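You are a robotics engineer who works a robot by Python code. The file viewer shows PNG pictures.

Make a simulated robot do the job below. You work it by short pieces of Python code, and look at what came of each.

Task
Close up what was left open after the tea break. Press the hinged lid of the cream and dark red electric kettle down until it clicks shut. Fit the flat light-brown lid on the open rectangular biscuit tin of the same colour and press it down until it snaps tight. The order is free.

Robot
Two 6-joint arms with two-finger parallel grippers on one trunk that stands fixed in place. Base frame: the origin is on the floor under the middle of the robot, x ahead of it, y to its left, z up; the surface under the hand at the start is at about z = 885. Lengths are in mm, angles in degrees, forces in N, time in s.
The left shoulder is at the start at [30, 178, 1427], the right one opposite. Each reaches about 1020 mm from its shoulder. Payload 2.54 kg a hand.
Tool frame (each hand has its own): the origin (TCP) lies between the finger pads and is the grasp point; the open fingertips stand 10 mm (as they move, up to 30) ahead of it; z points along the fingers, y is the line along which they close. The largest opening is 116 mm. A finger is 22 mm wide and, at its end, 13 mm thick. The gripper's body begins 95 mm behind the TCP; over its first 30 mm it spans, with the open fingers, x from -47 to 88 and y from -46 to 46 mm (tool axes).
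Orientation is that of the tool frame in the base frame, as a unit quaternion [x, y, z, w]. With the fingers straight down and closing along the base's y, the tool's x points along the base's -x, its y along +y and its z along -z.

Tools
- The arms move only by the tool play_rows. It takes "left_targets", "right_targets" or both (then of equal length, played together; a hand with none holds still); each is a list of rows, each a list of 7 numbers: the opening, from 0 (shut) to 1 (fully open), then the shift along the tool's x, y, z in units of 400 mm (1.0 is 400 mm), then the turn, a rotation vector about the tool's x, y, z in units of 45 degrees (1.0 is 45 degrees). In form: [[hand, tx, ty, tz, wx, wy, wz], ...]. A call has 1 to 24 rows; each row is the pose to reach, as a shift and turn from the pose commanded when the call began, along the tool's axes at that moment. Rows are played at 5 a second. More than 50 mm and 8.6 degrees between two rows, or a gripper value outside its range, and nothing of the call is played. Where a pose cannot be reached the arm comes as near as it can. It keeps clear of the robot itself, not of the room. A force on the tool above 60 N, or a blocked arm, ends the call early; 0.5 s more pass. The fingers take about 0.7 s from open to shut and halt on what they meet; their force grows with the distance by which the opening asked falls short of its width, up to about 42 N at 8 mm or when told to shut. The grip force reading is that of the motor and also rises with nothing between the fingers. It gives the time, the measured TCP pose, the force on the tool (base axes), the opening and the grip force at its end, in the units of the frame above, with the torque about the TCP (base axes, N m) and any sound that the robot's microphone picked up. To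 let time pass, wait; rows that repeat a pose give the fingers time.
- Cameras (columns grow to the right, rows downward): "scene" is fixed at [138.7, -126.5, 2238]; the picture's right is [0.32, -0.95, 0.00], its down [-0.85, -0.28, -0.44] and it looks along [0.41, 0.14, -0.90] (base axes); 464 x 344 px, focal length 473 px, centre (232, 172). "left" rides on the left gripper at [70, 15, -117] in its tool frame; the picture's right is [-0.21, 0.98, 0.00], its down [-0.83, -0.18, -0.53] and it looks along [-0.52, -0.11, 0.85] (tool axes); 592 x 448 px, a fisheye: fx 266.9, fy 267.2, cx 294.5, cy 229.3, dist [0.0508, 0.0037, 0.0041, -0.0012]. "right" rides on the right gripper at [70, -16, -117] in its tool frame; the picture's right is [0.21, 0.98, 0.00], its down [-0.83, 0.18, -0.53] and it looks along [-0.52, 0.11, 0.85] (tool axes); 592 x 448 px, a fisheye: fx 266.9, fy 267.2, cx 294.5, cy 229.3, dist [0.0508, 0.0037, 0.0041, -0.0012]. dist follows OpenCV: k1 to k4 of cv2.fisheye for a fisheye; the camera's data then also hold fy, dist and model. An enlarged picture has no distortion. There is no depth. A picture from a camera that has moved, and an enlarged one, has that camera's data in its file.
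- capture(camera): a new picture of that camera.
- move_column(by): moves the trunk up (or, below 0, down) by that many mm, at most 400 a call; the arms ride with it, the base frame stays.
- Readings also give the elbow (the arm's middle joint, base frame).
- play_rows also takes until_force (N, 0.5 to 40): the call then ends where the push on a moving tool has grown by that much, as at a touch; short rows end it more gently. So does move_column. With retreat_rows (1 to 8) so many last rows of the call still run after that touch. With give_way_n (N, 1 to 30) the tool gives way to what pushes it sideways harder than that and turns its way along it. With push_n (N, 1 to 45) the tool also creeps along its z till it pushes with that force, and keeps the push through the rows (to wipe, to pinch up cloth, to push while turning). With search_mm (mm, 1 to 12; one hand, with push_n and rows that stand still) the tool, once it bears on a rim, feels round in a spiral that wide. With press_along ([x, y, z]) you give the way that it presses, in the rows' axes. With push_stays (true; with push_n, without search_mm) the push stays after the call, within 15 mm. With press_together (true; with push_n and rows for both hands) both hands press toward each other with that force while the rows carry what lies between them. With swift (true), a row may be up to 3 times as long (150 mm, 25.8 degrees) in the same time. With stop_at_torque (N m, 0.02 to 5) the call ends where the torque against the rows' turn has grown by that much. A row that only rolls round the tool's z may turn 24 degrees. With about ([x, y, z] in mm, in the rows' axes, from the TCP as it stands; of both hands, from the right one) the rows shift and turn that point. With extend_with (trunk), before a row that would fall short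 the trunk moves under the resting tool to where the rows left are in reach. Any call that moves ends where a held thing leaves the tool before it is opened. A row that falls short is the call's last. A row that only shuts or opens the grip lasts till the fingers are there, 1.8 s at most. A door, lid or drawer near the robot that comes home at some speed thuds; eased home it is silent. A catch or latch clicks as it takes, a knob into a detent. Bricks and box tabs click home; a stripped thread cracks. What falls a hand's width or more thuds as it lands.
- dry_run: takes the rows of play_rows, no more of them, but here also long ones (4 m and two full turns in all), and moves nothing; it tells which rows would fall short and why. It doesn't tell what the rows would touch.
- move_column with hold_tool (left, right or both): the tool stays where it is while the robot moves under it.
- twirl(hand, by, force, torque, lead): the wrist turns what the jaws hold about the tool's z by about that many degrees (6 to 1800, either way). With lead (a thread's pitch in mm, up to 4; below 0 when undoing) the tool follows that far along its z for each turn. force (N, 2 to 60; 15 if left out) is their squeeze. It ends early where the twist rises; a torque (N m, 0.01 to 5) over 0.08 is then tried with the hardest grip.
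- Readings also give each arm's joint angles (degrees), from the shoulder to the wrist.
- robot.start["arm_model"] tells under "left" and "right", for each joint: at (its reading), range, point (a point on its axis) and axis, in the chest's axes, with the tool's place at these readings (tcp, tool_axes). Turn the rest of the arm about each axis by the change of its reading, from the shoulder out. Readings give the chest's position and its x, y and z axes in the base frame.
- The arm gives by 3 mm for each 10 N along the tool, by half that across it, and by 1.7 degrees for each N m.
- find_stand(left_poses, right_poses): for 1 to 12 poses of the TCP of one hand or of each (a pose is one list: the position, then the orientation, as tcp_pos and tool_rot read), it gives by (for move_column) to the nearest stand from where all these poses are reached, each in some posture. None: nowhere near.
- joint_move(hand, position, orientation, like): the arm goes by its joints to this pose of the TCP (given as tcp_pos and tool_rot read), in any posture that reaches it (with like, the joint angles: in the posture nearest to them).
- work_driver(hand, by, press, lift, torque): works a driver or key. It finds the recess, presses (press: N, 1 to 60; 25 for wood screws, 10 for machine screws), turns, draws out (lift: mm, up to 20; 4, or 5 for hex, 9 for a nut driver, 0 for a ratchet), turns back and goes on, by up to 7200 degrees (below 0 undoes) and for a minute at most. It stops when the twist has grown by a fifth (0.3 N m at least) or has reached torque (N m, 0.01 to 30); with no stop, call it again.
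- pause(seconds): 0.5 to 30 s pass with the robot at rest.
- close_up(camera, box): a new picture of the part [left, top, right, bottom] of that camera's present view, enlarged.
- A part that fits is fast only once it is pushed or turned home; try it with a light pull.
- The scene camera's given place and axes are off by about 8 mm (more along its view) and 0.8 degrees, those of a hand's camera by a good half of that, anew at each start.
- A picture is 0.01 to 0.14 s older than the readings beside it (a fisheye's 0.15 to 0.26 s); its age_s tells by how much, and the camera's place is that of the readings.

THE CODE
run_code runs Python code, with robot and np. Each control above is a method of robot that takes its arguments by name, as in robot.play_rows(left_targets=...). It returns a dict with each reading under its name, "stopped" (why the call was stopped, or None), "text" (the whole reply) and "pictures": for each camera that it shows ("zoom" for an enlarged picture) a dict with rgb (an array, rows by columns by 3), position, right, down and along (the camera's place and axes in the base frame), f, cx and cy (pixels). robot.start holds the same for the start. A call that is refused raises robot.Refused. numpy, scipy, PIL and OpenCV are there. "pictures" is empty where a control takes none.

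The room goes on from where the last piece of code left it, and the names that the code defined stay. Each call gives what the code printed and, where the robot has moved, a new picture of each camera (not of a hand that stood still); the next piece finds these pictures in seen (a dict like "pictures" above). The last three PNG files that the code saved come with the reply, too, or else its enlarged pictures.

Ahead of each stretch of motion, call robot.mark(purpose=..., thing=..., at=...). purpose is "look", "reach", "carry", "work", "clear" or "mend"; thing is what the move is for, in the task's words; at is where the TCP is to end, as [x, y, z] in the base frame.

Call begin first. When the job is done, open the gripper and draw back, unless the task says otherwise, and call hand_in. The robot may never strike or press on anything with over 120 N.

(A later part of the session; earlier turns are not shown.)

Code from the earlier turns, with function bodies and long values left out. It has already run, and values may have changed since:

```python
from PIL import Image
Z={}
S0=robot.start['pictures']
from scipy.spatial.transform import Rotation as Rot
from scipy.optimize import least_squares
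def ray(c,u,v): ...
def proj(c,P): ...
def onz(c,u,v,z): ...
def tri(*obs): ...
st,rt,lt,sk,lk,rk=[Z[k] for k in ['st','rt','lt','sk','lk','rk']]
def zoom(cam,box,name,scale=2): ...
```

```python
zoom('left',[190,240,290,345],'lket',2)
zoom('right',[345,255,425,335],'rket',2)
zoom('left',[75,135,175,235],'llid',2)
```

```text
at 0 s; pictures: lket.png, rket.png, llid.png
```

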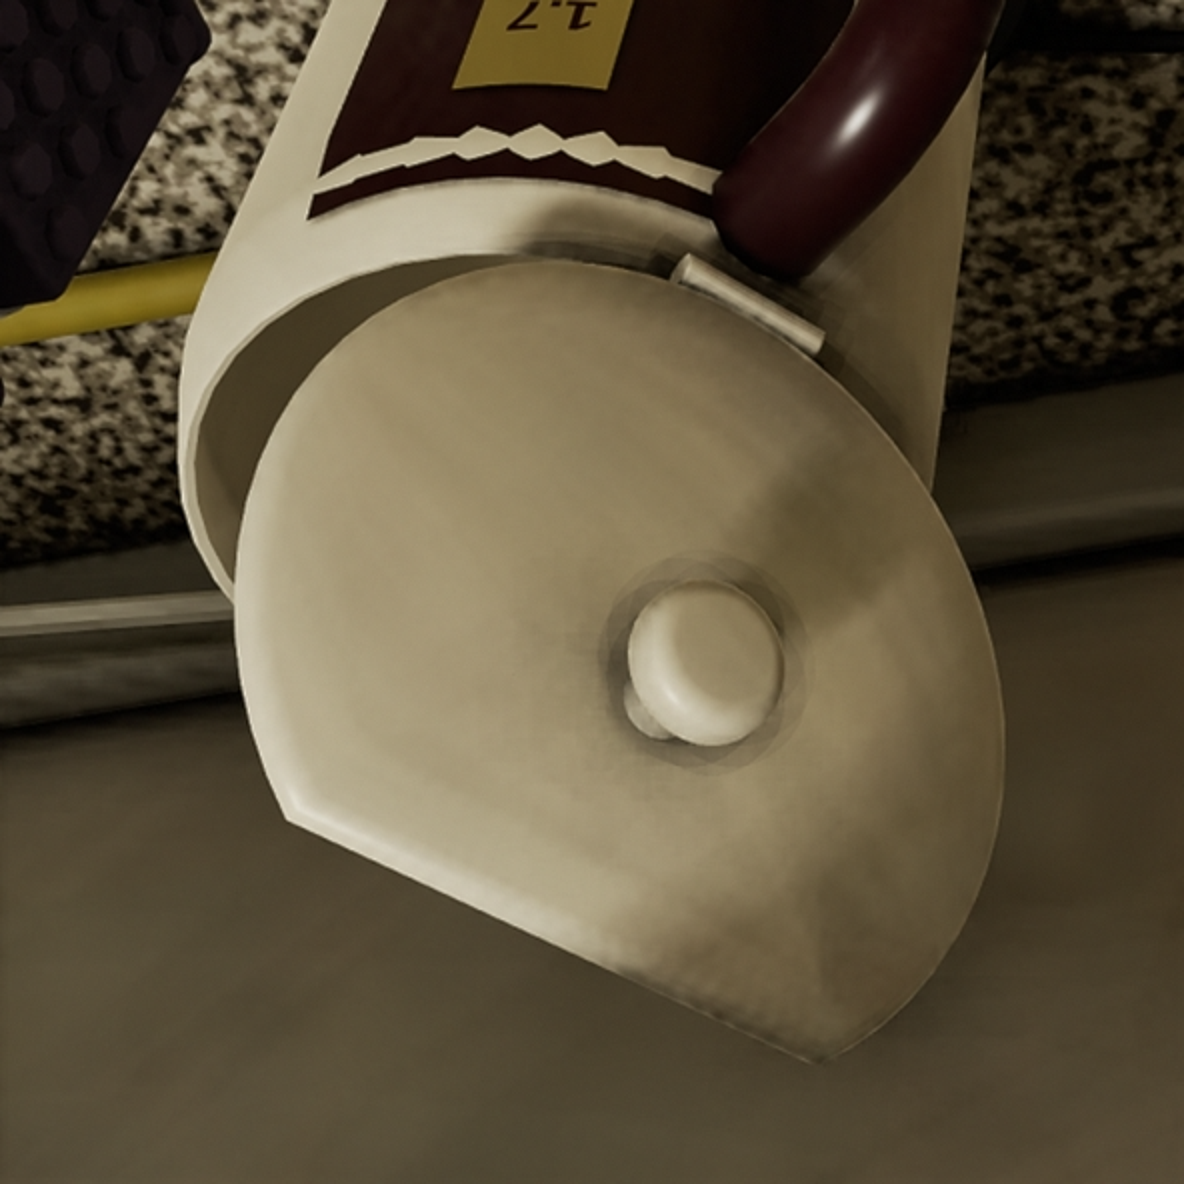

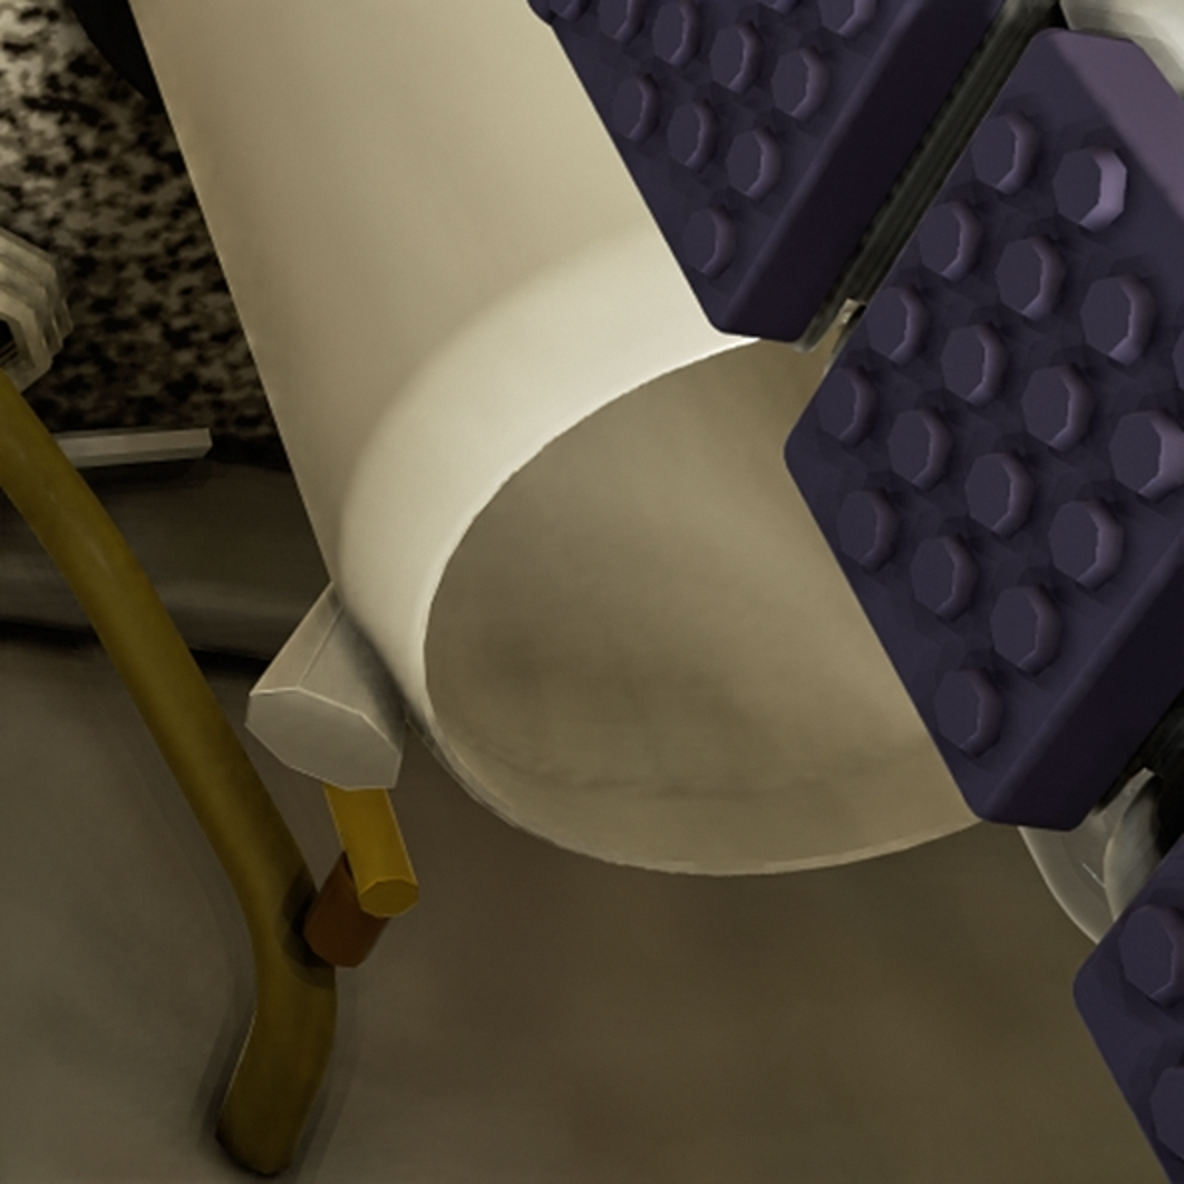

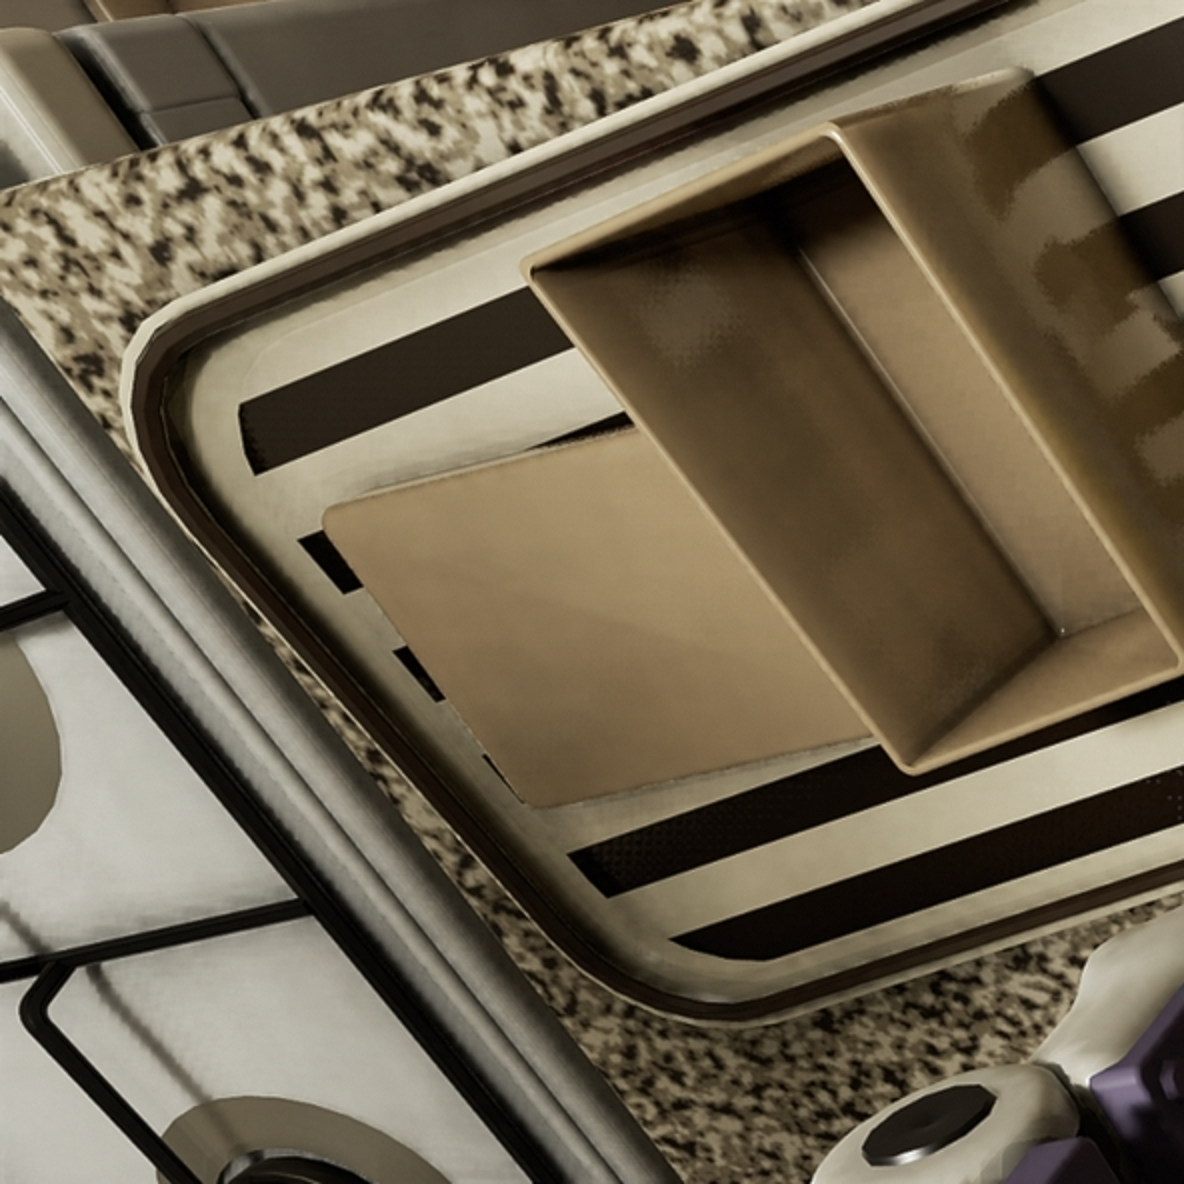

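```python
SC={'rtin':2,'rlid':2,'ltin':2,'llid':2,'lket':2,'rket':2,'stin':3,'slid':3,'sket':3}
CAM={k:{'r':'right','l':'left','s':'scene'}[k[0]] for k in SC}
OBS={
't_L1f':[('rtin',996,405),('ltin',1066,270),('stin',112,704)],
't_L1n':[('rtin',966,303),('ltin',980,210),('stin',150,787)],
't_L2n':[('rtin',979,503),('ltin',1121,350),('stin',117,617)],
't_L2f':[('rtin',950,589),('stin',133,546)],
't_L3n':[('rtin',918,678),('stin',154,465)],
't_L3f':[('rtin',891,759),('stin',169,395)],
't_L4n':[('rtin',862,842),('stin',190,315)],
't_L4f':[('rtin',836,917),('stin',205,247)],
't_L5n':[('rtin',809,996),('stin',224,168)],
't_L5f':[('rtin',783,1065),('stin',243,103)],
't_R1f':[('rlid',32,121),('llid',255,475)],
't_R1n':[('rlid',113,8),('llid',241,404)],
't_R2n':[('rlid',8,245),('llid',298,539),('slid',1111,931)],
't_R2f':[('rlid',4,358),('llid',343,594),('slid',1121,845)],
't_R3n':[('rlid',2,479),('llid',392,651),('slid',1134,748)],
't_R4n':[('llid',483,756),('slid',1156,570)],
't_R6n':[('rlid',34,1094),('llid',670,939)],
't_g1':[('rlid',1081,319),('rtin',187,366),('slid',193,780),('stin',861,811)],
't_g2':[('rlid',1101,419),('rtin',203,447),('slid',174,699),('stin',846,741)],
't_g3':[('rlid',825,1012),('slid',413,219),('stin',1055,322)],
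't_g4':[('rlid',1006,847),('slid',247,353)],
'tin_nr':[('rtin',392,293),('ltin',211,512),('stin',807,799)],
'tin_nl':[('rtin',873,338),('ltin',548,362),('stin',409,730)],
'tin_fl':[('rtin',664,1062),('ltin',939,953),('stin',518,141)],
'tin_fr':[('rtin',246,1031),('ltin',637,1066),('stin',900,210)],
'k_band':[('sket',738,758),('lket',308,219)],
'k_y1':[('sket',510,742),('lket',608,89)],
'k_y2':[('sket',621,800),('lket',453,88)],
'k_h1':[('sket',450,585),('lket',680,268)],
'k_h2':[('sket',406,470),('lket',818,343)],
'k_knob':[('sket',358,317),('lket',712,655)],
'k_c1':[('sket',582,362),('lket',288,818)],
'k_spout':[('sket',1090,348),('rket',325,738)],
}
def corr(c,x):
    # x: shift (camera axes, mm), rotation (camera axes, deg)
    A=np.array([c['right'],c['down'],c['along']],float).T
    U,_,Vt=np.linalg.svd(A);A=U@Vt
    B=A@Rot.from_rotvec(np.radians(x[3:6])).as_matrix()
    d=dict(c);d['position']=np.array(c['position'])+A@x[:3];d['right'],d['down'],d['along']=B.T
    return d
CN=['scene','left','right']
def bundle(OBS,extra=None,sig=0.7):
    names=list(OBS)
    P0=np.array([tri(*[(Z[k],u/SC[k],v/SC[k]) for k,u,v in OBS[n]])[0] for n in names])
    for i,n in enumerate(names):
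        if n.startswith('t_'):
            k,u,v=OBS[n][0];P0[i]=onz(Z[k],u/SC[k],v/SC[k],888)
    def res(x):
        cs={k:corr(Z[k],x[6*CN.index(CAM[k]):][:6]) for k in SC}
        P=x[19:].reshape(-1,3);r=[]
        for i,n in enumerate(names):
            for k,u,v in OBS[n]:
                s=sig*(1 if n.startswith('t_') else 2)
                r+=list((proj(cs[k],P[i])[0]-np.array([u,v])/SC[k])/s)
            if n.startswith('t_'): r.append((P[i,2]-x[18])/0.2)
        r+=list(x[0:6]/[6,6,10,.6,.6,.6])+list(x[6:12]/[3,3,4,.33,.33,.33])+list(x[12:18]/[3,3,4,.33,.33,.33])+[(x[18]-888)/3]
        return np.array(r)
    s=least_squares(res,np.r_[np.zeros(18),888,P0.ravel()],loss='soft_l1',f_scale=2)
    return s,dict(zip(names,s.x[19:].reshape(-1,3)))
s,PT=bundle(OBS)
np.set_printoptions(precision=2,suppress=True)
print(s.cost,s.x[:18].reshape(3,6),s.x[18]);print(np.abs(s.fun).max())
for n in PT: print(n,PT[n])
X=dict(zip(CN,s.x[:18].reshape(3,6)))
def C(k): return corr(Z[k],X[CAM[k]])
```

```text
18.331723707746033 [[ 2.76 -4.04 -4.96 -0.27  1.43 -0.16]
 [ 0.   -0.01 -0.37 -0.45  0.14  0.17]
 [ 0.55 -1.34  1.63  0.06  0.11 -0.08]] 888.48170683314
2.3769311088285288
t_L1f [508.4   25.52 888.51]
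t_L1n [492.02  10.88 888.38]
t_L2n [527.56  31.   888.56]
t_L2f [545.47  33.22 888.47]
t_L3n [564.96  34.97 888.49]
t_L3f [582.85  37.1  888.47]
t_L4n [602.31  38.97 888.5 ]
t_L4f [620.06  40.89 888.47]
t_L5n [639.76  43.01 888.49]
t_L5f [657.29  44.21 888.49]
t_R1f [ 545.87 -324.14  888.5 ]
t_R1n [ 526.66 -313.43  888.46]
t_R2n [ 565.55 -325.54  888.48]
t_R2f [ 583.37 -323.84  888.51]
t_R3n [ 603.11 -321.69  888.54]
t_R4n [ 640.84 -317.86  888.47]
t_R6n [ 714.36 -300.59  888.43]
t_g1 [ 537.92 -144.53  888.47]
t_g2 [ 552.56 -136.34  888.49]
t_g3 [ 665.74 -155.17  888.48]
t_g4 [ 627.73 -130.57  888.46]
tin_nr [ 508.55 -131.49  984.47]
tin_nl [497.35 -46.36 984.51]
tin_fl [631.98 -28.58 985.08]
tin_fr [ 643.58 -113.52  984.1 ]
k_band [ 753.45   37.57 1105.21]
k_y1 [ 753.63   89.23 1081.75]
k_y2 [ 747.27   61.67 1081.82]
k_h1 [ 764.66  106.16 1123.24]
k_h2 [ 787.51  124.   1122.42]
k_knob [ 767.16  124.85 1210.62]
k_c1 [ 754.63   73.52 1239.48]
k_spout [ 872.18   -5.36 1111.85]
at 0 s; pictures: none, as the robot has not moved
```

```python
rim=[('sket',735,187),('sket',1035,440),('sket',1000,565),('sket',900,655),('sket',750,697),('sket',650,685),('sket',580,652),('sket',560,238),('sket',640,200),
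('rket',758,340),('rket',620,395),('rket',500,490),('rket',425,650),('rket',550,838),('rket',750,873),('rket',975,823),
('lket',480,255),('lket',350,282),('lket',230,360),('lket',188,470),('lket',232,597)]
def f(x): return [np.linalg.norm(onz(C(k),u/SC[k],v/SC[k],x[2])[:2]-x[:2])-x[3] for k,u,v in rim]
r=least_squares(f,[810,60,1120,65]);print('rim',r.x,r.fun)
KC=r.x
h=(PT['k_h1']+PT['k_h2'])/2;ax=PT['k_h2']-PT['k_h1'];ax[2]=0;ax/=np.linalg.norm(ax)
print('hinge',h,ax,'to centre',(KC[:2]-h[:2])/np.linalg.norm(KC[:2]-h[:2]),np.linalg.norm(KC[:2]-h[:2]),'to spout',(PT['k_spout']-h)[:2]/np.linalg.norm((PT['k_spout']-h)[:2]))
fw=(PT['k_spout']-h);fw[2]=0;fw/=np.linalg.norm(fw);ax=np.array([-fw[1],fw[0],0])
for n in ['k_knob','k_c1','k_spout']: print(n,(PT[n]-h)@fw,(PT[n]-h)@ax,(PT[n]-h)[2])
# second corner of flat edge
o,d=ray(C('lket'),822/2,1063/2);o2=PT['k_c1']
A=np.stack([d,-ax],1);t=np.linalg.lstsq(A,o2-o,rcond=None)[0];print('c2',o+d*t[0],o2+ax*t[1],t[1])
S0c={k:corr(S0[k],X[k]) for k in S0}
for z in [1380,1400,1420]:
    print(z,onz(C('sket'),260/3,0,z),onz(C('sket'),1392/3,313/3,z), onz(S0c['right'],170,384,z),onz(S0c['right'],400,401,z),onz(S0c['left'],520,390,z))
# lid
for z in [898,902,906,910]:
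    print(z)
    print([onz(C('rlid'),u/2,v/2,z)[:2] for u,v in [(160,280),(86,810),(110,842),(865,999),(893,975),(1035,470)]])
    print([onz(C('llid'),u/2,v/2,z)[:2] for u,v in [(325,530),(522,798),(545,808),(870,738)]])
    print([onz(C('slid'),u/3,v/3,z)[:2] for u,v in [(985,890),(1090,462),(1070,438),(395,230),(372,245),(247,670)]])
```

```text
rim [ 822.15   59.32 1117.11   64.27] [ 0.89 -0.48 -0.56 -0.8   0.2   0.54 -0.28  0.53  1.03  0.54  0.61 -0.1
 -0.71 -0.42 -0.83 -1.08 -0.41 -0.83  0.13  0.74  1.3 ]
hinge [ 776.08  115.08 1122.83] [0.79 0.62 0.  ] to centre [ 0.64 -0.77] 72.32832043170204 to spout [ 0.62 -0.78]
k_knob -13.1993353208574 -0.8757134399923677 87.7955698882156
k_c1 19.10439403587317 -42.688458805574825 116.65196255603473
k_spout 154.0801515791739 2.674186028251086e-15 -10.976417110953207
c2 [ 822.75  127.85 1239.5 ] [ 822.74  127.87 1239.48] 87.13153305079274
1380 [ 720.74  121.08 1380.  ] [ 722.09  -80.83 1380.  ] [ 745.28 -327.78 1380.  ] [ 735.3   -80.75 1380.  ] [ 890.51  503.46 1380.  ]
1400 [ 707.33  115.3  1400.  ] [ 708.64  -81.94 1400.  ] [ 695.32 -315.28 1400.  ] [ 687.17 -113.41 1400.  ] [ 808.54  453.52 1400.  ]
1420 [ 693.91  109.52 1420.  ] [ 695.19  -83.04 1420.  ] [ 645.37 -302.78 1420.  ] [ 639.04 -146.08 1420.  ] [ 726.57  403.58 1420.  ]
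898
[array([ 563.96, -298.92]), array([ 654.57, -298.19]), array([ 659.44, -293.06]), array([ 658.65, -150.17]), array([ 653.06, -146.29]), array([ 561.61, -146.85])]
[array([ 563.57, -306.34]), array([ 653.94, -305.86]), array([ 658.69, -300.95]), array([ 659.4 , -185.85])]
[array([ 562.89, -298.77]), array([ 655.31, -298.9 ]), array([ 658.98, -293.9 ]), array([ 658.68, -152.  ]), array([ 654.05, -148.38]), array([ 559.96, -148.47])]
902
[array([ 563.34, -298.65]), array([ 653.34, -297.93]), array([ 658.17, -292.83]), array([ 657.39, -150.91]), array([ 651.84, -147.06]), array([ 561.01, -147.61])]
[array([ 563.04, -302.45]), array([ 652.79, -301.97]), array([ 657.51, -297.1 ]), array([ 658.22, -182.8 ])]
[array([ 561.64, -298.26]), array([ 653.78, -298.39]), array([ 657.44, -293.41]), array([ 657.14, -151.93]), array([ 652.53, -148.32]), array([ 558.71, -148.41])]
906
[array([ 562.71, -298.39]), array([ 652.1 , -297.66]), array([ 656.91, -292.6 ]), array([ 656.12, -151.64]), array([ 650.62, -147.82]), array([ 560.4 , -148.37])]
[array([ 562.51, -298.56]), array([ 651.64, -298.09]), array([ 656.33, -293.25]), array([ 657.03, -179.74])]
[array([ 560.39, -297.76]), array([ 652.25, -297.89]), array([ 655.9 , -292.92]), array([ 655.6 , -151.86]), array([ 651.  , -148.26]), array([ 557.47, -148.35])]
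910
[array([ 562.09, -298.12]), array([ 650.87, -297.4 ]), array([ 655.64, -292.37]), array([ 654.86, -152.38]), array([ 649.39, -148.59]), array([ 559.8 , -149.13])]
[array([ 561.99, -294.67]), array([ 650.49, -294.21]), array([ 655.15, -289.4 ]), array([ 655.84, -176.68])]
[array([ 559.13, -297.25]), array([ 650.72, -297.38]), array([ 654.37, -292.43]), array([ 654.06, -151.79]), array([ 649.48, -148.21]), array([ 556.22, -148.29])]
at 0 s; pictures: none, as the robot has not moved
```

```python
from scipy.spatial.transform import Slerp
LAST=robot.start
CMD={h:(np.array(LAST[h+'_tcp_pos'],float),Rot.from_quat(LAST[h+'_tool_rot'])) for h in ['left','right']}
RD=Rot.from_quat([0,1,0,0])
def down(yaw): return Rot.from_euler('z',yaw,degrees=True)*RD
def rows_from(h,poses,base=None):
    p0,R0=base or CMD[h];rows=[]
    for g,p,R in poses:
        rows.append([float(g)]+list(map(float,R0.inv().apply(np.array(p)-p0)/400))+list(map(float,np.degrees((R0.inv()*R).as_rotvec())/45)))
    return rows
def ease(t,a=0.25):
    # trapezoid speed
    v=1/(1-a)
    return v*t*t/(2*a) if t<a else (1-v*(1-t)**2/(2*a) if t>1-a else v*(t-a/2))
def line(h,p1,R1,n,g0,g1=None,base=None,a=0.25):
    p0,R0=base or CMD[h];g1=g0 if g1 is None else g1
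    sl=Slerp([0,1],Rot.concatenate([R0,R1]))
    return [(g0+(g1-g0)*(i/n),p0+(np.array(p1)-p0)*ease(i/n,a),sl(min(1,ease(i/n,a)))) for i in range(1,n+1)]
def check(h,poses):
    p,R=CMD[h];m=[0,0]
    for g,q,S in poses:
        m=[max(m[0],np.linalg.norm(q-p)),max(m[1],np.degrees((R.inv()*S).magnitude()))];p,R=q,S
    return np.round(m,1)
def play(h,poses,**kw):
    global LAST
    r=robot.play_rows(**{h+'_targets':rows_from(h,poses)},**kw);LAST=r
    if r['stopped'] is None and not any(k in kw for k in ['push_n','give_way_n']):
        CMD[h]=(np.array(poses[-1][1],float),poses[-1][2])
    else:
        CMD[h]=(np.array(r[h+'_tcp_pos'],float),Rot.from_quat(r[h+'_tool_rot']))
    print(r['text']);return r
P=line('right',[607,-223,1030],down(90),18,1.0)
print(check('right',P))
print(robot.dry_run(right_targets=rows_from('right',P+[(1,np.array([607,-223,908]),down(90)),(1,np.array([590,-150,1030]),down(45)),(1,np.array([570,-80,985]),down(7.5))]))['text'])
# finger geometry in the tool frame
def totool(c,h,rd):
    p=np.array(rd[h+'_tcp_pos']);R=Rot.from_quat(rd[h+'_tool_rot']).inv()
    d=dict(c);d['position']=R.apply(np.array(c['position'])-p)
    for k in ['right','down','along']: d[k]=R.apply(c[k])
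    return d
ct=totool(S0['right'],'right',robot.start)
def onplane(c,u,v,i,val):
    o,d=ray(c,u,v);return o+d*(val-o[i])/d[i]
for uv in [(364,360),(368,433),(806,444),(771,497)]:
    print(uv,onplane(ct,uv[0]/2,uv[1]/2,1,-58 if uv[0]<600 else 58))
for uv in [(276,395),(212,453),(133,538),(875,505),(922,572),(979,659)]:
    print(uv,onplane(ct,uv[0]/2,uv[1]/2,0,12))
```

```text
[25.9  6.7]
right hand would fall short: row 19 (row 19: joint 2 at its end (1 is at the shoulder); short by 9.0 mm and 0.0 degrees; another posture of the arm reaches the last pose; with extend_with the robot looks for a place from which the rows are in reach)
(364, 360) [ 17.72 -58.    -5.62]
(368, 433) [ -4.4  -58.    -2.38]
(806, 444) [14.52 58.    2.  ]
(771, 497) [-7.6  58.    7.05]
(276, 395) [ 12.  -74.7 -19. ]
(212, 453) [ 12.   -75.62 -44.14]
(133, 538) [ 12.   -75.51 -69.3 ]
(875, 505) [ 12.    72.26 -19.  ]
(922, 572) [ 12.    73.37 -43.69]
(979, 659) [ 12.    74.62 -68.51]
at 0 s; pictures: scene
```

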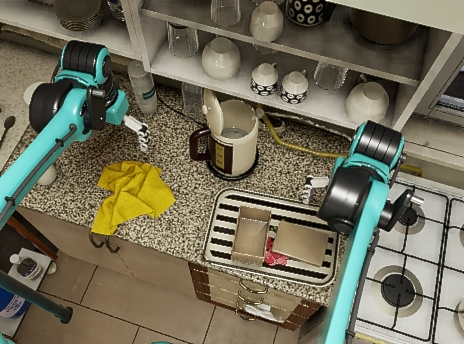

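```python
def sync(r,hands=('left','right')):
    for h in hands: CMD[h]=(np.array(r[h+'_tcp_pos'],float),Rot.from_quat(r[h+'_tool_rot']))
robot.mark(purpose='reach',thing='flat light-brown lid',at=[607,-223,1010])
r=robot.move_column(by=-150);print(r['text']);sync(r)
P=line('right',[607,-223,1010],down(90),15,1.0,a=0.22)
print(check('right',P))
d=robot.dry_run(right_targets=rows_from('right',P+[(1,np.array([607,-223,905]),down(90)),(1,np.array([590,-150,1030]),down(45)),(1,np.array([570,-80,985]),down(7.5))]))['text'];print(d)
if 'would fall short' not in d: r1=play('right',P)
```

```text
time: 2.4
left_tcp_pos: [557.1, 240.7, 1209.2]
left_tool_rot: [0.0, 1.0, 0.001, -0.001]
left_wrist_force: [0.3, -0.2, -0.3]
left_torque: [-0.01, 0.02, -0.01]
left_width: 116.0
left_gripper_force: 0.1
left_joint angles: [6.9, 22.6, 0.0, 116.8, 0.0, 89.9, -6.9]
left_elbow: [165.2, 195.3, 1606.4]
right_tcp_pos: [542.6, -246.6, 1224.4]
right_tool_rot: [0.0, 1.0, 0.0, -0.001]
right_wrist_force: [-0.2, -0.3, 0.0]
right_torque: [0.01, -0.03, 0.0]
right_width: 115.8
right_gripper_force: 0.0
right_joint angles: [7.5, 19.5, 0.0, 115.1, 0.0, 89.9, -7.5]
right_elbow: [148.2, -194.2, 1609.9]
trunk travel left (down, up): [-325.0, 215.0]
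chest position: [3.6, -1.0, 1275.2]
chest axes: [[1.0, 0.0, -0.0027], [0.0, 1.0, 0.0], [0.0027, 0.0, 1.0]]
[19.2  7.7]
every row is in reach
time: 6.6
left_tcp_pos: [557.4, 242.4, 1208.9]
left_tool_rot: [0.0, 1.0, 0.001, -0.001]
left_wrist_force: [0.3, 0.2, -0.2]
left_torque: [0.02, -0.02, 0.02]
left_width: 116.0
left_gripper_force: 0.1
left_joint angles: [7.0, 22.6, 0.0, 116.9, 0.0, 89.9, -6.9]
left_elbow: [165.2, 195.3, 1606.4]
right_tcp_pos: [606.9, -220.0, 1010.8]
right_tool_rot: [-0.707, 0.707, 0.002, 0.002]
right_wrist_force: [-0.6, 0.6, -0.6]
right_torque: [-0.01, 0.03, -0.03]
right_width: 115.8
right_gripper_force: 0.1
right_joint angles: [4.4, 48.8, 0.0, 140.4, 0.2, 89.8, -94.3]
right_elbow: [295.6, -199.1, 1509.0]
right joints allow a turn about the tool's z of: [260.0, -70.0]
trunk travel left (down, up): [-325.0, 215.0]
chest position: [5.0, 0.6, 1276.6]
chest axes: [[1.0, 0.0, -0.0033], [0.0, 1.0, -0.0001], [0.0033, 0.0001, 1.0]]
at 7 s; pictures: scene, right, left
```

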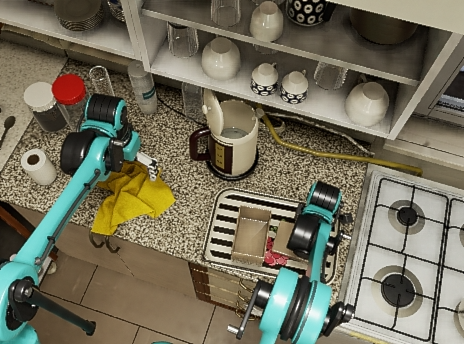

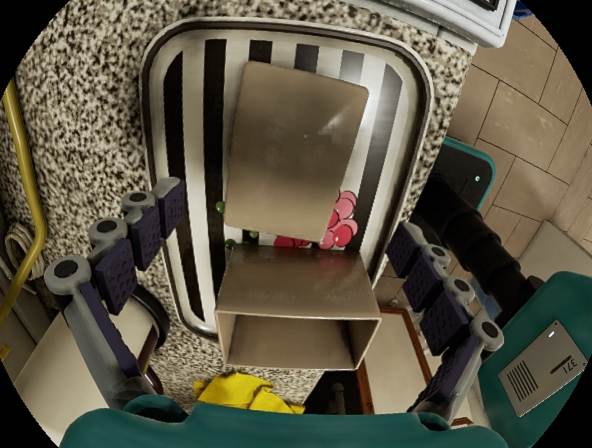

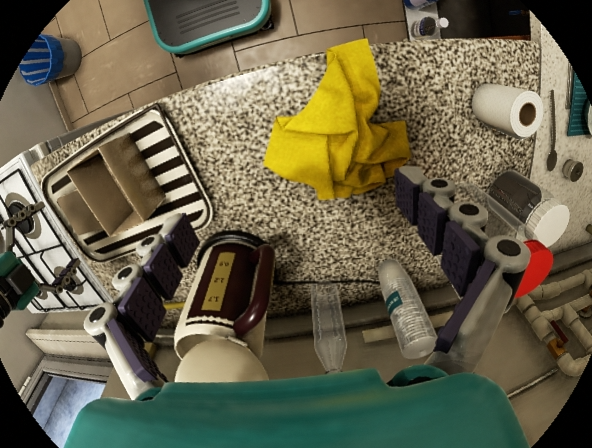

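```python
RD1=r1;S1=dict(seen)
zoom('right',[195,40,395,260],'r1lid')
zoom('right',[200,225,395,390],'r1tin')
zoom('left',[45,115,180,255],'l1tin')
for k in ['r1lid','r1tin','l1tin']: SC[k]=2;CAM[k]={'r':'right','l':'left'}[k[0]];print(Z[k]['position'],Z[k]['f'])
```

```text
[ 620.1 -292.3 1128.2] 599.2
[ 620.1 -292.3 1128.2] 696.1
[ 488.2  258.2 1326.5] 666.6
at 7 s; pictures: r1lid.png, r1tin.png, l1tin.png
```

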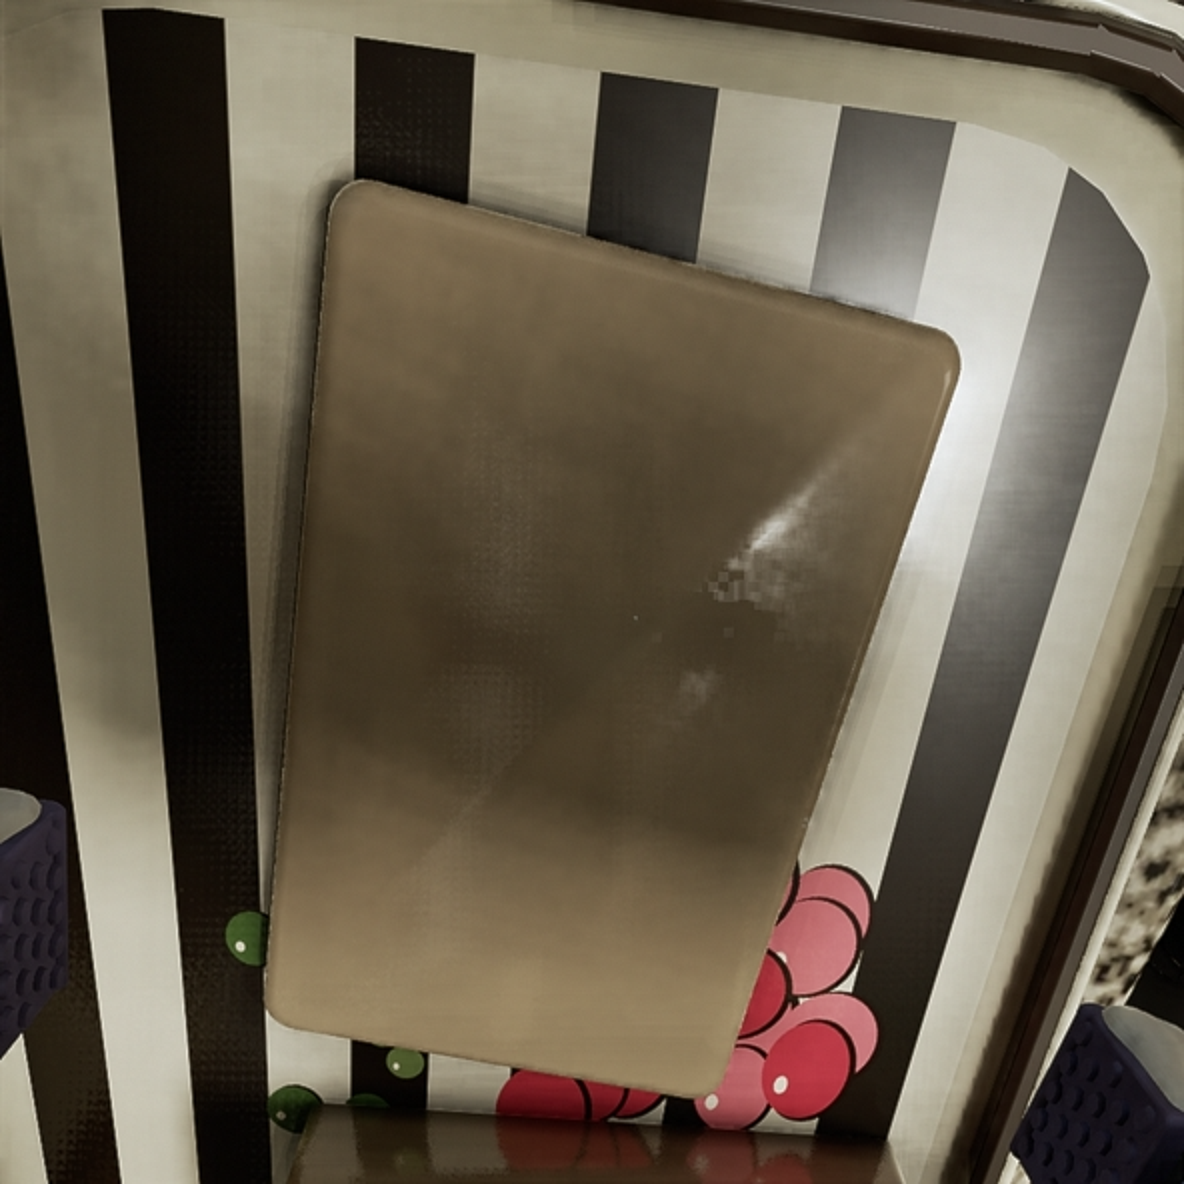

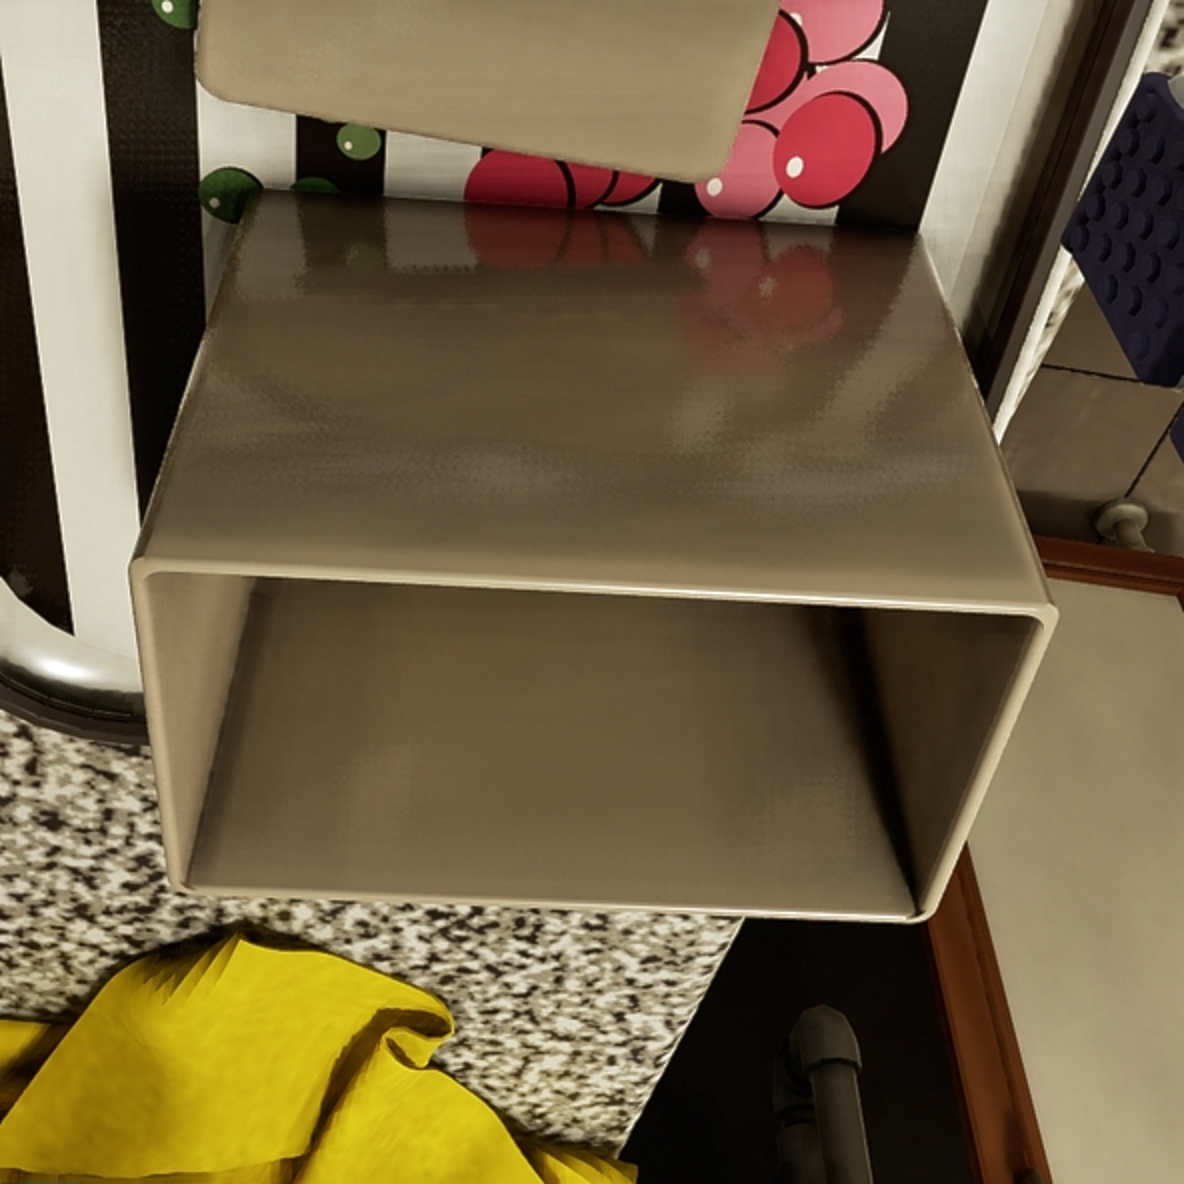

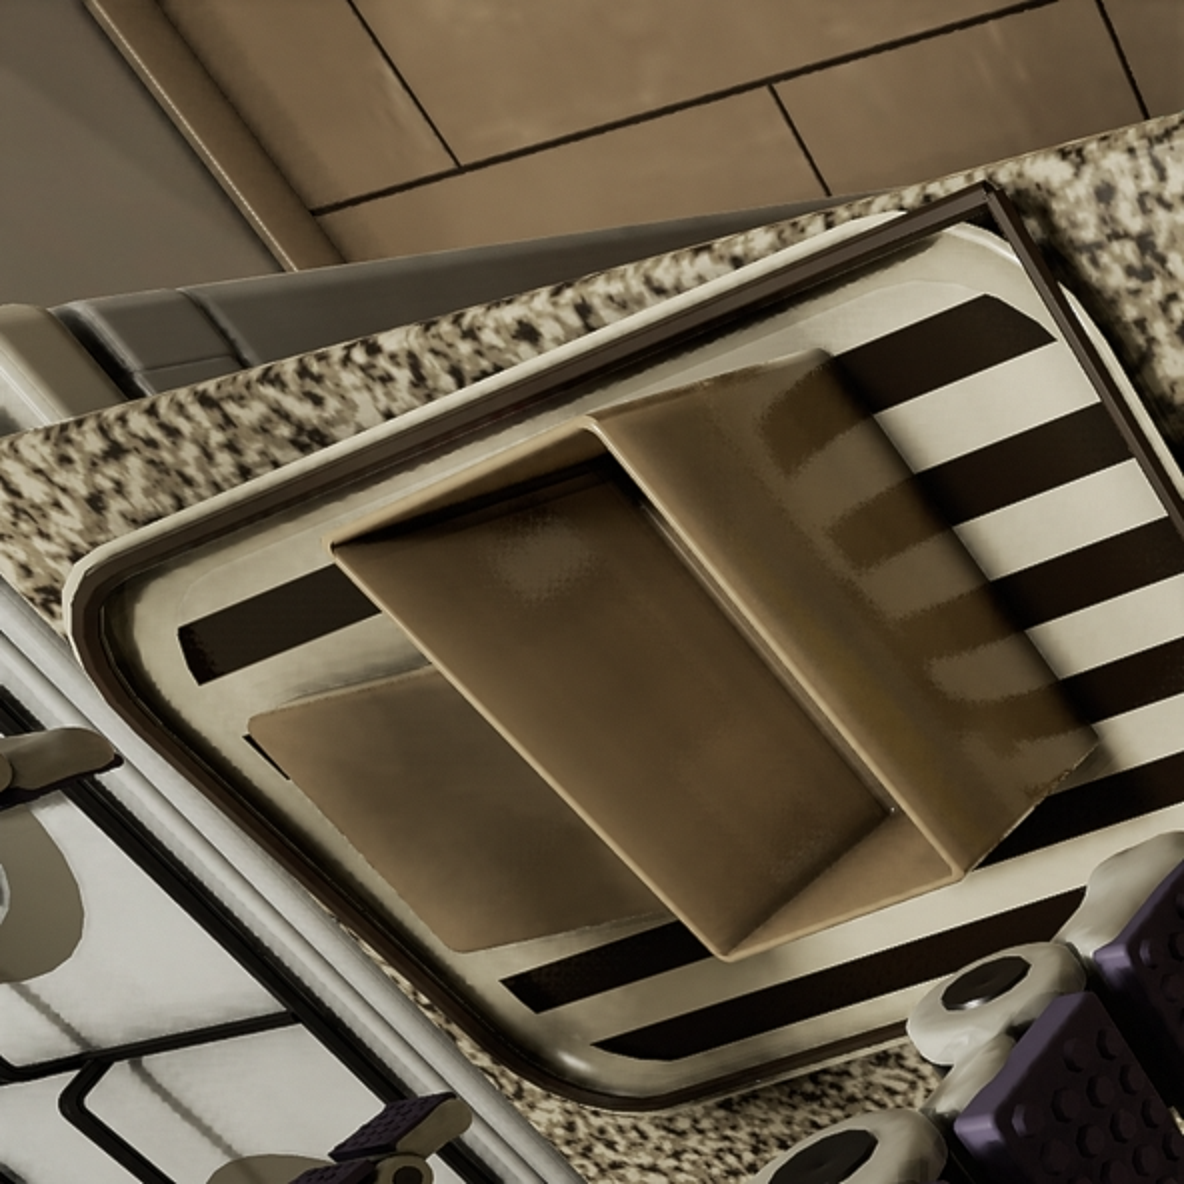

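```python
np.set_printoptions(precision=4,suppress=True)
for nm,c,h,rd in [('r0',S0['right'],'right',robot.start),('r1',S1['right'],'right',RD1),('l0',S0['left'],'left',robot.start),('l1',S1['left'],'left',RD1)]:
    t=totool(c,h,rd);print(nm,t['position'],t['right'],t['down'],t['along'],rd[h+'_tool_rot'])
np.set_printoptions(precision=2,suppress=True)
add={'t_R1f':[('r1lid',1069,167),('l1tin',199,685)],'t_R1n':[('r1lid',1149,275),('l1tin',178,628)],
't_R2n':[('r1lid',956,122),('l1tin',243,736)],'t_R2f':[('r1lid',842,106)],'t_R3n':[('r1lid',718,88)],'t_R4n':[('r1lid',475,54)],
't_R6n':[('l1tin',592,1045)],'t_L1f':[('l1tin',1055,340)],'t_L1n':[('l1tin',987,294)],
't_g1':[('r1lid',780,1084),('r1tin',795,166)],'t_g2':[('r1lid',711,1101),('r1tin',714,186)],'t_g3':[('r1lid',240,946),('r1tin',167,6)],'t_g4':[('r1lid',396,1066),('r1tin',349,143)],
'tin_nr':[('r1tin',1040,617),('l1tin',334,546)],'tin_fr':[('r1tin',148,574),('l1tin',727,952)],'tin_nl':[('r1tin',919,911),('l1tin',590,429)],'tin_fl':[('r1tin',188,884),('l1tin',956,873)]}
for n in add:
    for k,u,v in add[n]:
        print(n,k,proj(C(k),PT[n])[0]*2-[u,v], onz(C(k),u/2,v/2,PT[n][2])-PT[n])
    OBS[n]=OBS[n]+add[n]
OBS['t_R5n']=[('r1lid',224,18),('l1tin',499,980),('llid',567,854)]
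OBS['t_R5f']=[('r1lid',103,10),('l1tin',537,1013),('llid',608,897)]
s,PT=bundle(OBS)
print(s.cost,s.x[:18].reshape(3,6),s.x[18]);print(np.abs(s.fun).max())
X=dict(zip(CN,s.x[:18].reshape(3,6)))
for n in PT:
    if not n.startswith('t_'): print(n,PT[n])
```

```text
r0 [  71.5365  -15.5    -118.1572] [ 0.2115  0.9774 -0.0014] [-0.8263  0.178  -0.5344] [-0.522   0.1142  0.8453] [0.0, 1.0, 0.0, -0.001]
r1 [  71.6346  -13.2    -117.8072] [ 0.2154  0.9765 -0.0008] [-0.8263  0.1818 -0.533 ] [-0.5203  0.1155  0.8462] [-0.707, 0.707, 0.002, 0.002]
l0 [  70.44     15.14   -119.9293] [-0.2159  0.9764  0.0012] [-0.8251 -0.1818 -0.5349] [-0.5221 -0.1165  0.8448] [0.0, 1.0, 0.001, -0.001]
l1 [  69.435    16.035  -117.4295] [-0.2136  0.9769  0.0028] [-0.8258 -0.179  -0.5347] [-0.5219 -0.1165  0.8449] [0.0, 1.0, 0.001, -0.001]
t_R1f r1lid [9.2  2.31] [1.57 0.04 0.  ]
t_R1f l1tin [-5.46 -6.96] [ 2.59 -0.33  0.  ]
t_R1n r1lid [8.06 2.2 ] [1.46 0.01 0.  ]
t_R1n l1tin [-5.58 -7.95] [ 2.78 -0.55  0.  ]
t_R2n r1lid [10.51  3.32] [ 1.78 -0.03  0.  ]
t_R2n l1tin [-6.12 -6.76] [ 2.7  -0.05  0.  ]
t_R2f r1lid [13.94  1.6 ] [2.21 0.29 0.  ]
t_R3n r1lid [13.35  1.82] [2.1  0.24 0.  ]
t_R4n r1lid [14.03 -0.94] [2.09 0.58 0.  ]
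t_R6n l1tin [-6.54 -5.93] [3.3 0.5 0. ]
t_L1f l1tin [-1.28 -6.61] [ 1.8  -0.56  0.  ]
t_L1n l1tin [-5.37 -6.88] [2.06 0.57 0.  ]
t_g1 r1lid [ 6.01 -4.85] [0.98 1.67 0.  ]
t_g1 r1tin [ 6.13 -5.49] [0.82 1.59 0.  ]
t_g2 r1lid [ 6.9 -5.4] [1.2  1.91 0.  ]
t_g2 r1tin [ 8.01 -6.38] [1.19 1.93 0.  ]
t_g3 r1lid [11.84 -8.24] [2.44 2.67 0.  ]
t_g3 r1tin [13.58 -9.74] [2.41 2.7  0.  ]
t_g4 r1lid [10.11 -7.34] [2.06 2.6  0.  ]
t_g4 r1tin [10.8  -6.29] [1.95 2.01 0.  ]
tin_nr r1tin [ 1.99 -7.45] [-0.4   1.74  0.  ]
tin_nr l1tin [-8.88 -6.73] [1.98 0.85 0.  ]
tin_fr r1tin [ 11.5  -17.18] [1.47 4.32 0.  ]
tin_fr l1tin [-5.5  -2.32] [1.14 1.11 0.  ]
tin_nl r1tin [ 0.68 -5.42] [-0.54  1.83  0.  ]
tin_nl l1tin [-6.34 -7.99] [1.99 0.22 0.  ]
tin_fl r1tin [ 5.12 -9.88] [0.68 3.55 0.  ]
tin_fl l1tin [-8.56 -4.2 ] [1.86 1.69 0.  ]
62.37030140005164 [[ 6.74  0.62 -0.01  0.    1.32  0.03]
 [-4.06 -1.14 -2.46 -1.01  0.4   0.57]
 [ 0.54 -2.64  3.36 -0.2   0.1   0.14]] 890.3322933597635
3.0680899505346786
tin_nr [ 510.19 -131.14  985.39]
tin_nl [499.27 -46.53 985.65]
tin_fl [633.46 -29.23 986.63]
tin_fr [ 644.59 -113.74  986.38]
k_band [ 753.19   35.78 1109.3 ]
k_y1 [ 753.92   87.31 1085.93]
k_y2 [ 747.43   59.9  1085.9 ]
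k_h1 [ 764.61  103.89 1127.45]
k_h2 [ 787.43  121.61 1126.95]
k_knob [ 766.53  121.94 1214.5 ]
k_c1 [ 753.42   70.67 1243.06]
k_spout [ 872.58   -6.87 1113.78]
at 7 s; pictures: none, as the robot has not moved
```

```python
VIEW={k:('s' if k[0]=='s' else (k[:2] if k[1].isdigit() else k[0]+'0')) for k in SC}
def bundle2(OBS,sig=0.6,tz=888.5):
    names=list(OBS);used=sorted({k for n in names for k,_,_ in OBS[n]});views=sorted({VIEW[k] for k in used if VIEW[k]!='s'})
    nv=len(views);o=19+6*nv
    P0=np.array([PT[n] if n in PT else (onz(C(OBS[n][0][0]),OBS[n][0][1]/SC[OBS[n][0][0]],OBS[n][0][2]/SC[OBS[n][0][0]],tz) if n.startswith('t_') else tri(*[(C(k),u/SC[k],v/SC[k]) for k,u,v in OBS[n]])[0]) for n in names])
    byk={k:([i for i,n in enumerate(names) for kk,u,v in OBS[n] if kk==k],np.array([[u/SC[k],v/SC[k]] for n in names for kk,u,v in OBS[n] if kk==k]),np.array([sig*(1 if n.startswith('t_') else 2.5) for n in names for kk,u,v in OBS[n] if kk==k])) for k in used}
    ti=[i for i,n in enumerate(names) if n.startswith('t_')]
    def xv(x,k):
        e=x[6*CN.index(CAM[k]):][:6]
        return e if VIEW[k]=='s' else e+x[19+6*views.index(VIEW[k]):][:6]
    def res(x):
        P=x[o:].reshape(-1,3);r=[]
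        for k in used:
            i,uv,sg=byk[k];r.append(((proj(corr(Z[k],xv(x,k)),P[i])-uv)/sg[:,None]).ravel())
        r.append((P[ti,2]-x[18])/0.2)
        r+=[x[0:6]/[6,6,10,.6,.6,.6],x[6:12]/[3,3,4,.33,.33,.33],x[12:18]/[3,3,4,.33,.33,.33],[(x[18]-tz)/3],(x[19:o].reshape(-1,6)/[.8,.8,.8,.1,.1,.1]).ravel()]
        return np.concatenate(r)
    s=least_squares(res,np.r_[np.zeros(18),tz,np.zeros(6*nv),P0.ravel()],loss='soft_l1',f_scale=2.5)
    XV={VIEW[k]:xv(s.x,k) for k in used}
    print('cost',s.cost,'max',np.abs(s.fun).max(),'tray z',s.x[18]);print(s.x[:18].reshape(3,6));print(views);print(s.x[19:o].reshape(-1,6))
    return s,dict(zip(names,s.x[o:].reshape(-1,3))),XV
s,PT,XV=bundle2(OBS)
X=dict(zip(CN,s.x[:18].reshape(3,6)))
def C(k): return corr(Z[k],XV.get(VIEW[k],X[CAM[k]]))
for n in PT:
    if not n.startswith('t_'): print(n,PT[n])
for z in [902,905,908]:
    print(z)
    print(np.array([onz(C('r1lid'),u/2,v/2,z)[:2] for u,v in [(328,220),(265,990),(295,1028),(695,1098),(728,1078),(960,372),(935,328),(375,181)]]).T)
    print(np.array([onz(C('llid'),u/2,v/2,z)[:2] for u,v in [(325,530),(522,798),(545,808),(870,738)]]).T)
    print(np.array([onz(C('l1tin'),u/2,v/2,z)[:2] for u,v in [(252,735),(445,943),(470,952),(675,912)]]).T)
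```

```text
cost 34.37191628834326 max 2.148125646368922 tray z 890.286373402759
[[ 5.96 -2.32 -1.37 -0.14  1.29 -0.18]
 [-0.86  0.28 -0.06 -0.49  0.17  0.21]
 [ 0.21 -1.55  3.27 -0.08  0.22  0.05]]
['l0', 'l1', 'r0', 'r1']
[[ 0.13  0.16  0.31 -0.05  0.04 -0.04]
 [-0.2  -0.14 -0.31  0.01 -0.03  0.06]
 [ 0.08  0.04 -0.24 -0.02  0.03 -0.12]
 [-0.07 -0.14  0.37  0.01 -0.01  0.12]]
tin_nr [ 510.06 -130.69  985.33]
tin_nl [498.86 -45.95 985.33]
tin_fl [633.13 -27.89 985.7 ]
tin_fr [ 644.56 -112.51  985.54]
k_band [ 754.     37.81 1106.34]
k_y1 [ 754.15   89.37 1083.06]
k_y2 [ 747.83   61.89 1083.09]
k_h1 [ 765.12  106.18 1124.35]
k_h2 [ 787.89  124.   1123.61]
k_knob [ 767.65  124.66 1211.31]
k_c1 [ 755.15   73.39 1240.01]
k_spout [ 872.16   -4.88 1113.46]
902
[[ 659.3   658.78  651.68  561.35  555.54  557.05  563.27  652.87]
 [-290.21 -150.94 -142.66 -143.07 -149.96 -291.84 -296.76 -296.6 ]]
[[ 564.88  654.58  659.3   659.96]
 [-302.27 -301.89 -297.03 -182.87]]
[[ 565.4   654.53  660.19  661.32]
 [-304.55 -304.2  -297.97 -209.48]]
905
[[ 658.76  658.25  651.25  562.14  556.4   557.89  564.04  652.42]
 [-290.23 -152.84 -144.67 -145.07 -151.88 -291.84 -296.7  -296.54]]
[[ 564.48  653.72  658.41  659.06]
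 [-299.36 -298.98 -294.14 -180.58]]
[[ 564.85  653.36  658.98  660.09]
 [-300.58 -300.23 -294.05 -206.19]]
908
[[ 658.23  657.73  650.82  562.93  557.27  558.74  564.8   651.98]
 [-290.25 -154.74 -146.69 -147.08 -153.79 -291.84 -296.63 -296.47]]
[[ 564.07  652.85  657.51  658.17]
 [-296.44 -296.07 -291.26 -178.29]]
[[ 564.31  652.18  657.76  658.87]
 [-296.62 -296.27 -290.13 -202.89]]
at 7 s; pictures: none, as the robot has not moved
```

```python
robot.mark(purpose='reach',thing='flat light-brown lid',at=[608,-222,910])
CMD['right']=(np.array([606.3,-221.5,1010.8]),down(90))
P=line('right',[608,-221.8,910.5],down(90.3),7,1.0,a=0.35);print(check('right',P))
r2=play('right',P)
```

```text
[22.   0.1]
time: 8.6
left_tcp_pos: [557.3, 242.3, 1208.9]
left_tool_rot: [0.0, 1.0, 0.001, -0.001]
left_wrist_force: [-0.9, 0.1, -0.2]
left_torque: [0.02, 0.02, -0.01]
left_width: 116.0
left_gripper_force: 0.1
left_joint angles: [7.0, 22.5, 0.0, 116.9, 0.0, 89.9, -7.0]
left_elbow: [165.2, 195.3, 1606.4]
right_tcp_pos: [609.8, -220.8, 911.2]
right_tool_rot: [-0.707, 0.707, 0.002, 0.002]
right_wrist_force: [0.6, -1.2, 1.0]
right_torque: [0.03, 0.0, 0.01]
right_width: 115.8
right_gripper_force: 0.3
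right_joint angles: [4.4, 62.4, 0.0, 149.9, 0.2, 89.8, -94.3]
right_elbow: [343.8, -203.2, 1438.8]
right joints allow a turn about the tool's z of: [260.0, -70.0]
trunk travel left (down, up): [-325.0, 215.0]
chest position: [5.2, 0.5, 1276.6]
chest axes: [[1.0, 0.0, -0.0034], [0.0, 1.0, 0.0], [0.0034, 0.0, 1.0]]
at 9 s; pictures: scene, right
```

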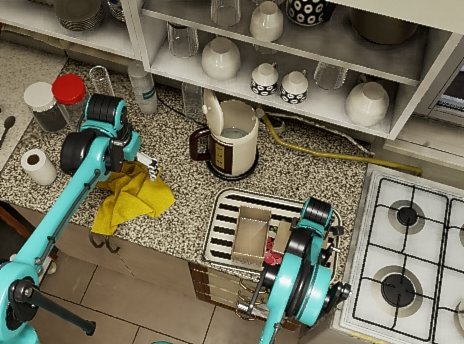

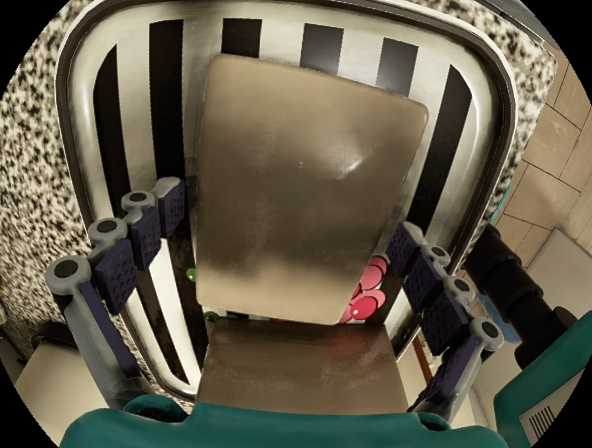

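```python
S2=dict(seen)
def reg(k,sc=2):
    SC[k]=sc;CAM[k]={'r':'right','l':'left','s':'scene'}[k[0]];VIEW[k]='s' if k[0]=='s' else k[:2]
zoom('right',[140,10,480,340],'r2lid');reg('r2lid')
zoom('right',[140,160,230,330],'r2a');reg('r2a')
zoom('right',[320,200,440,340],'r2b');reg('r2b')
print(Z['r2lid']['position'])
```

```text
[ 624.7 -291.3 1027.5]
at 9 s; pictures: r2lid.png, r2a.png, r2b.png
```

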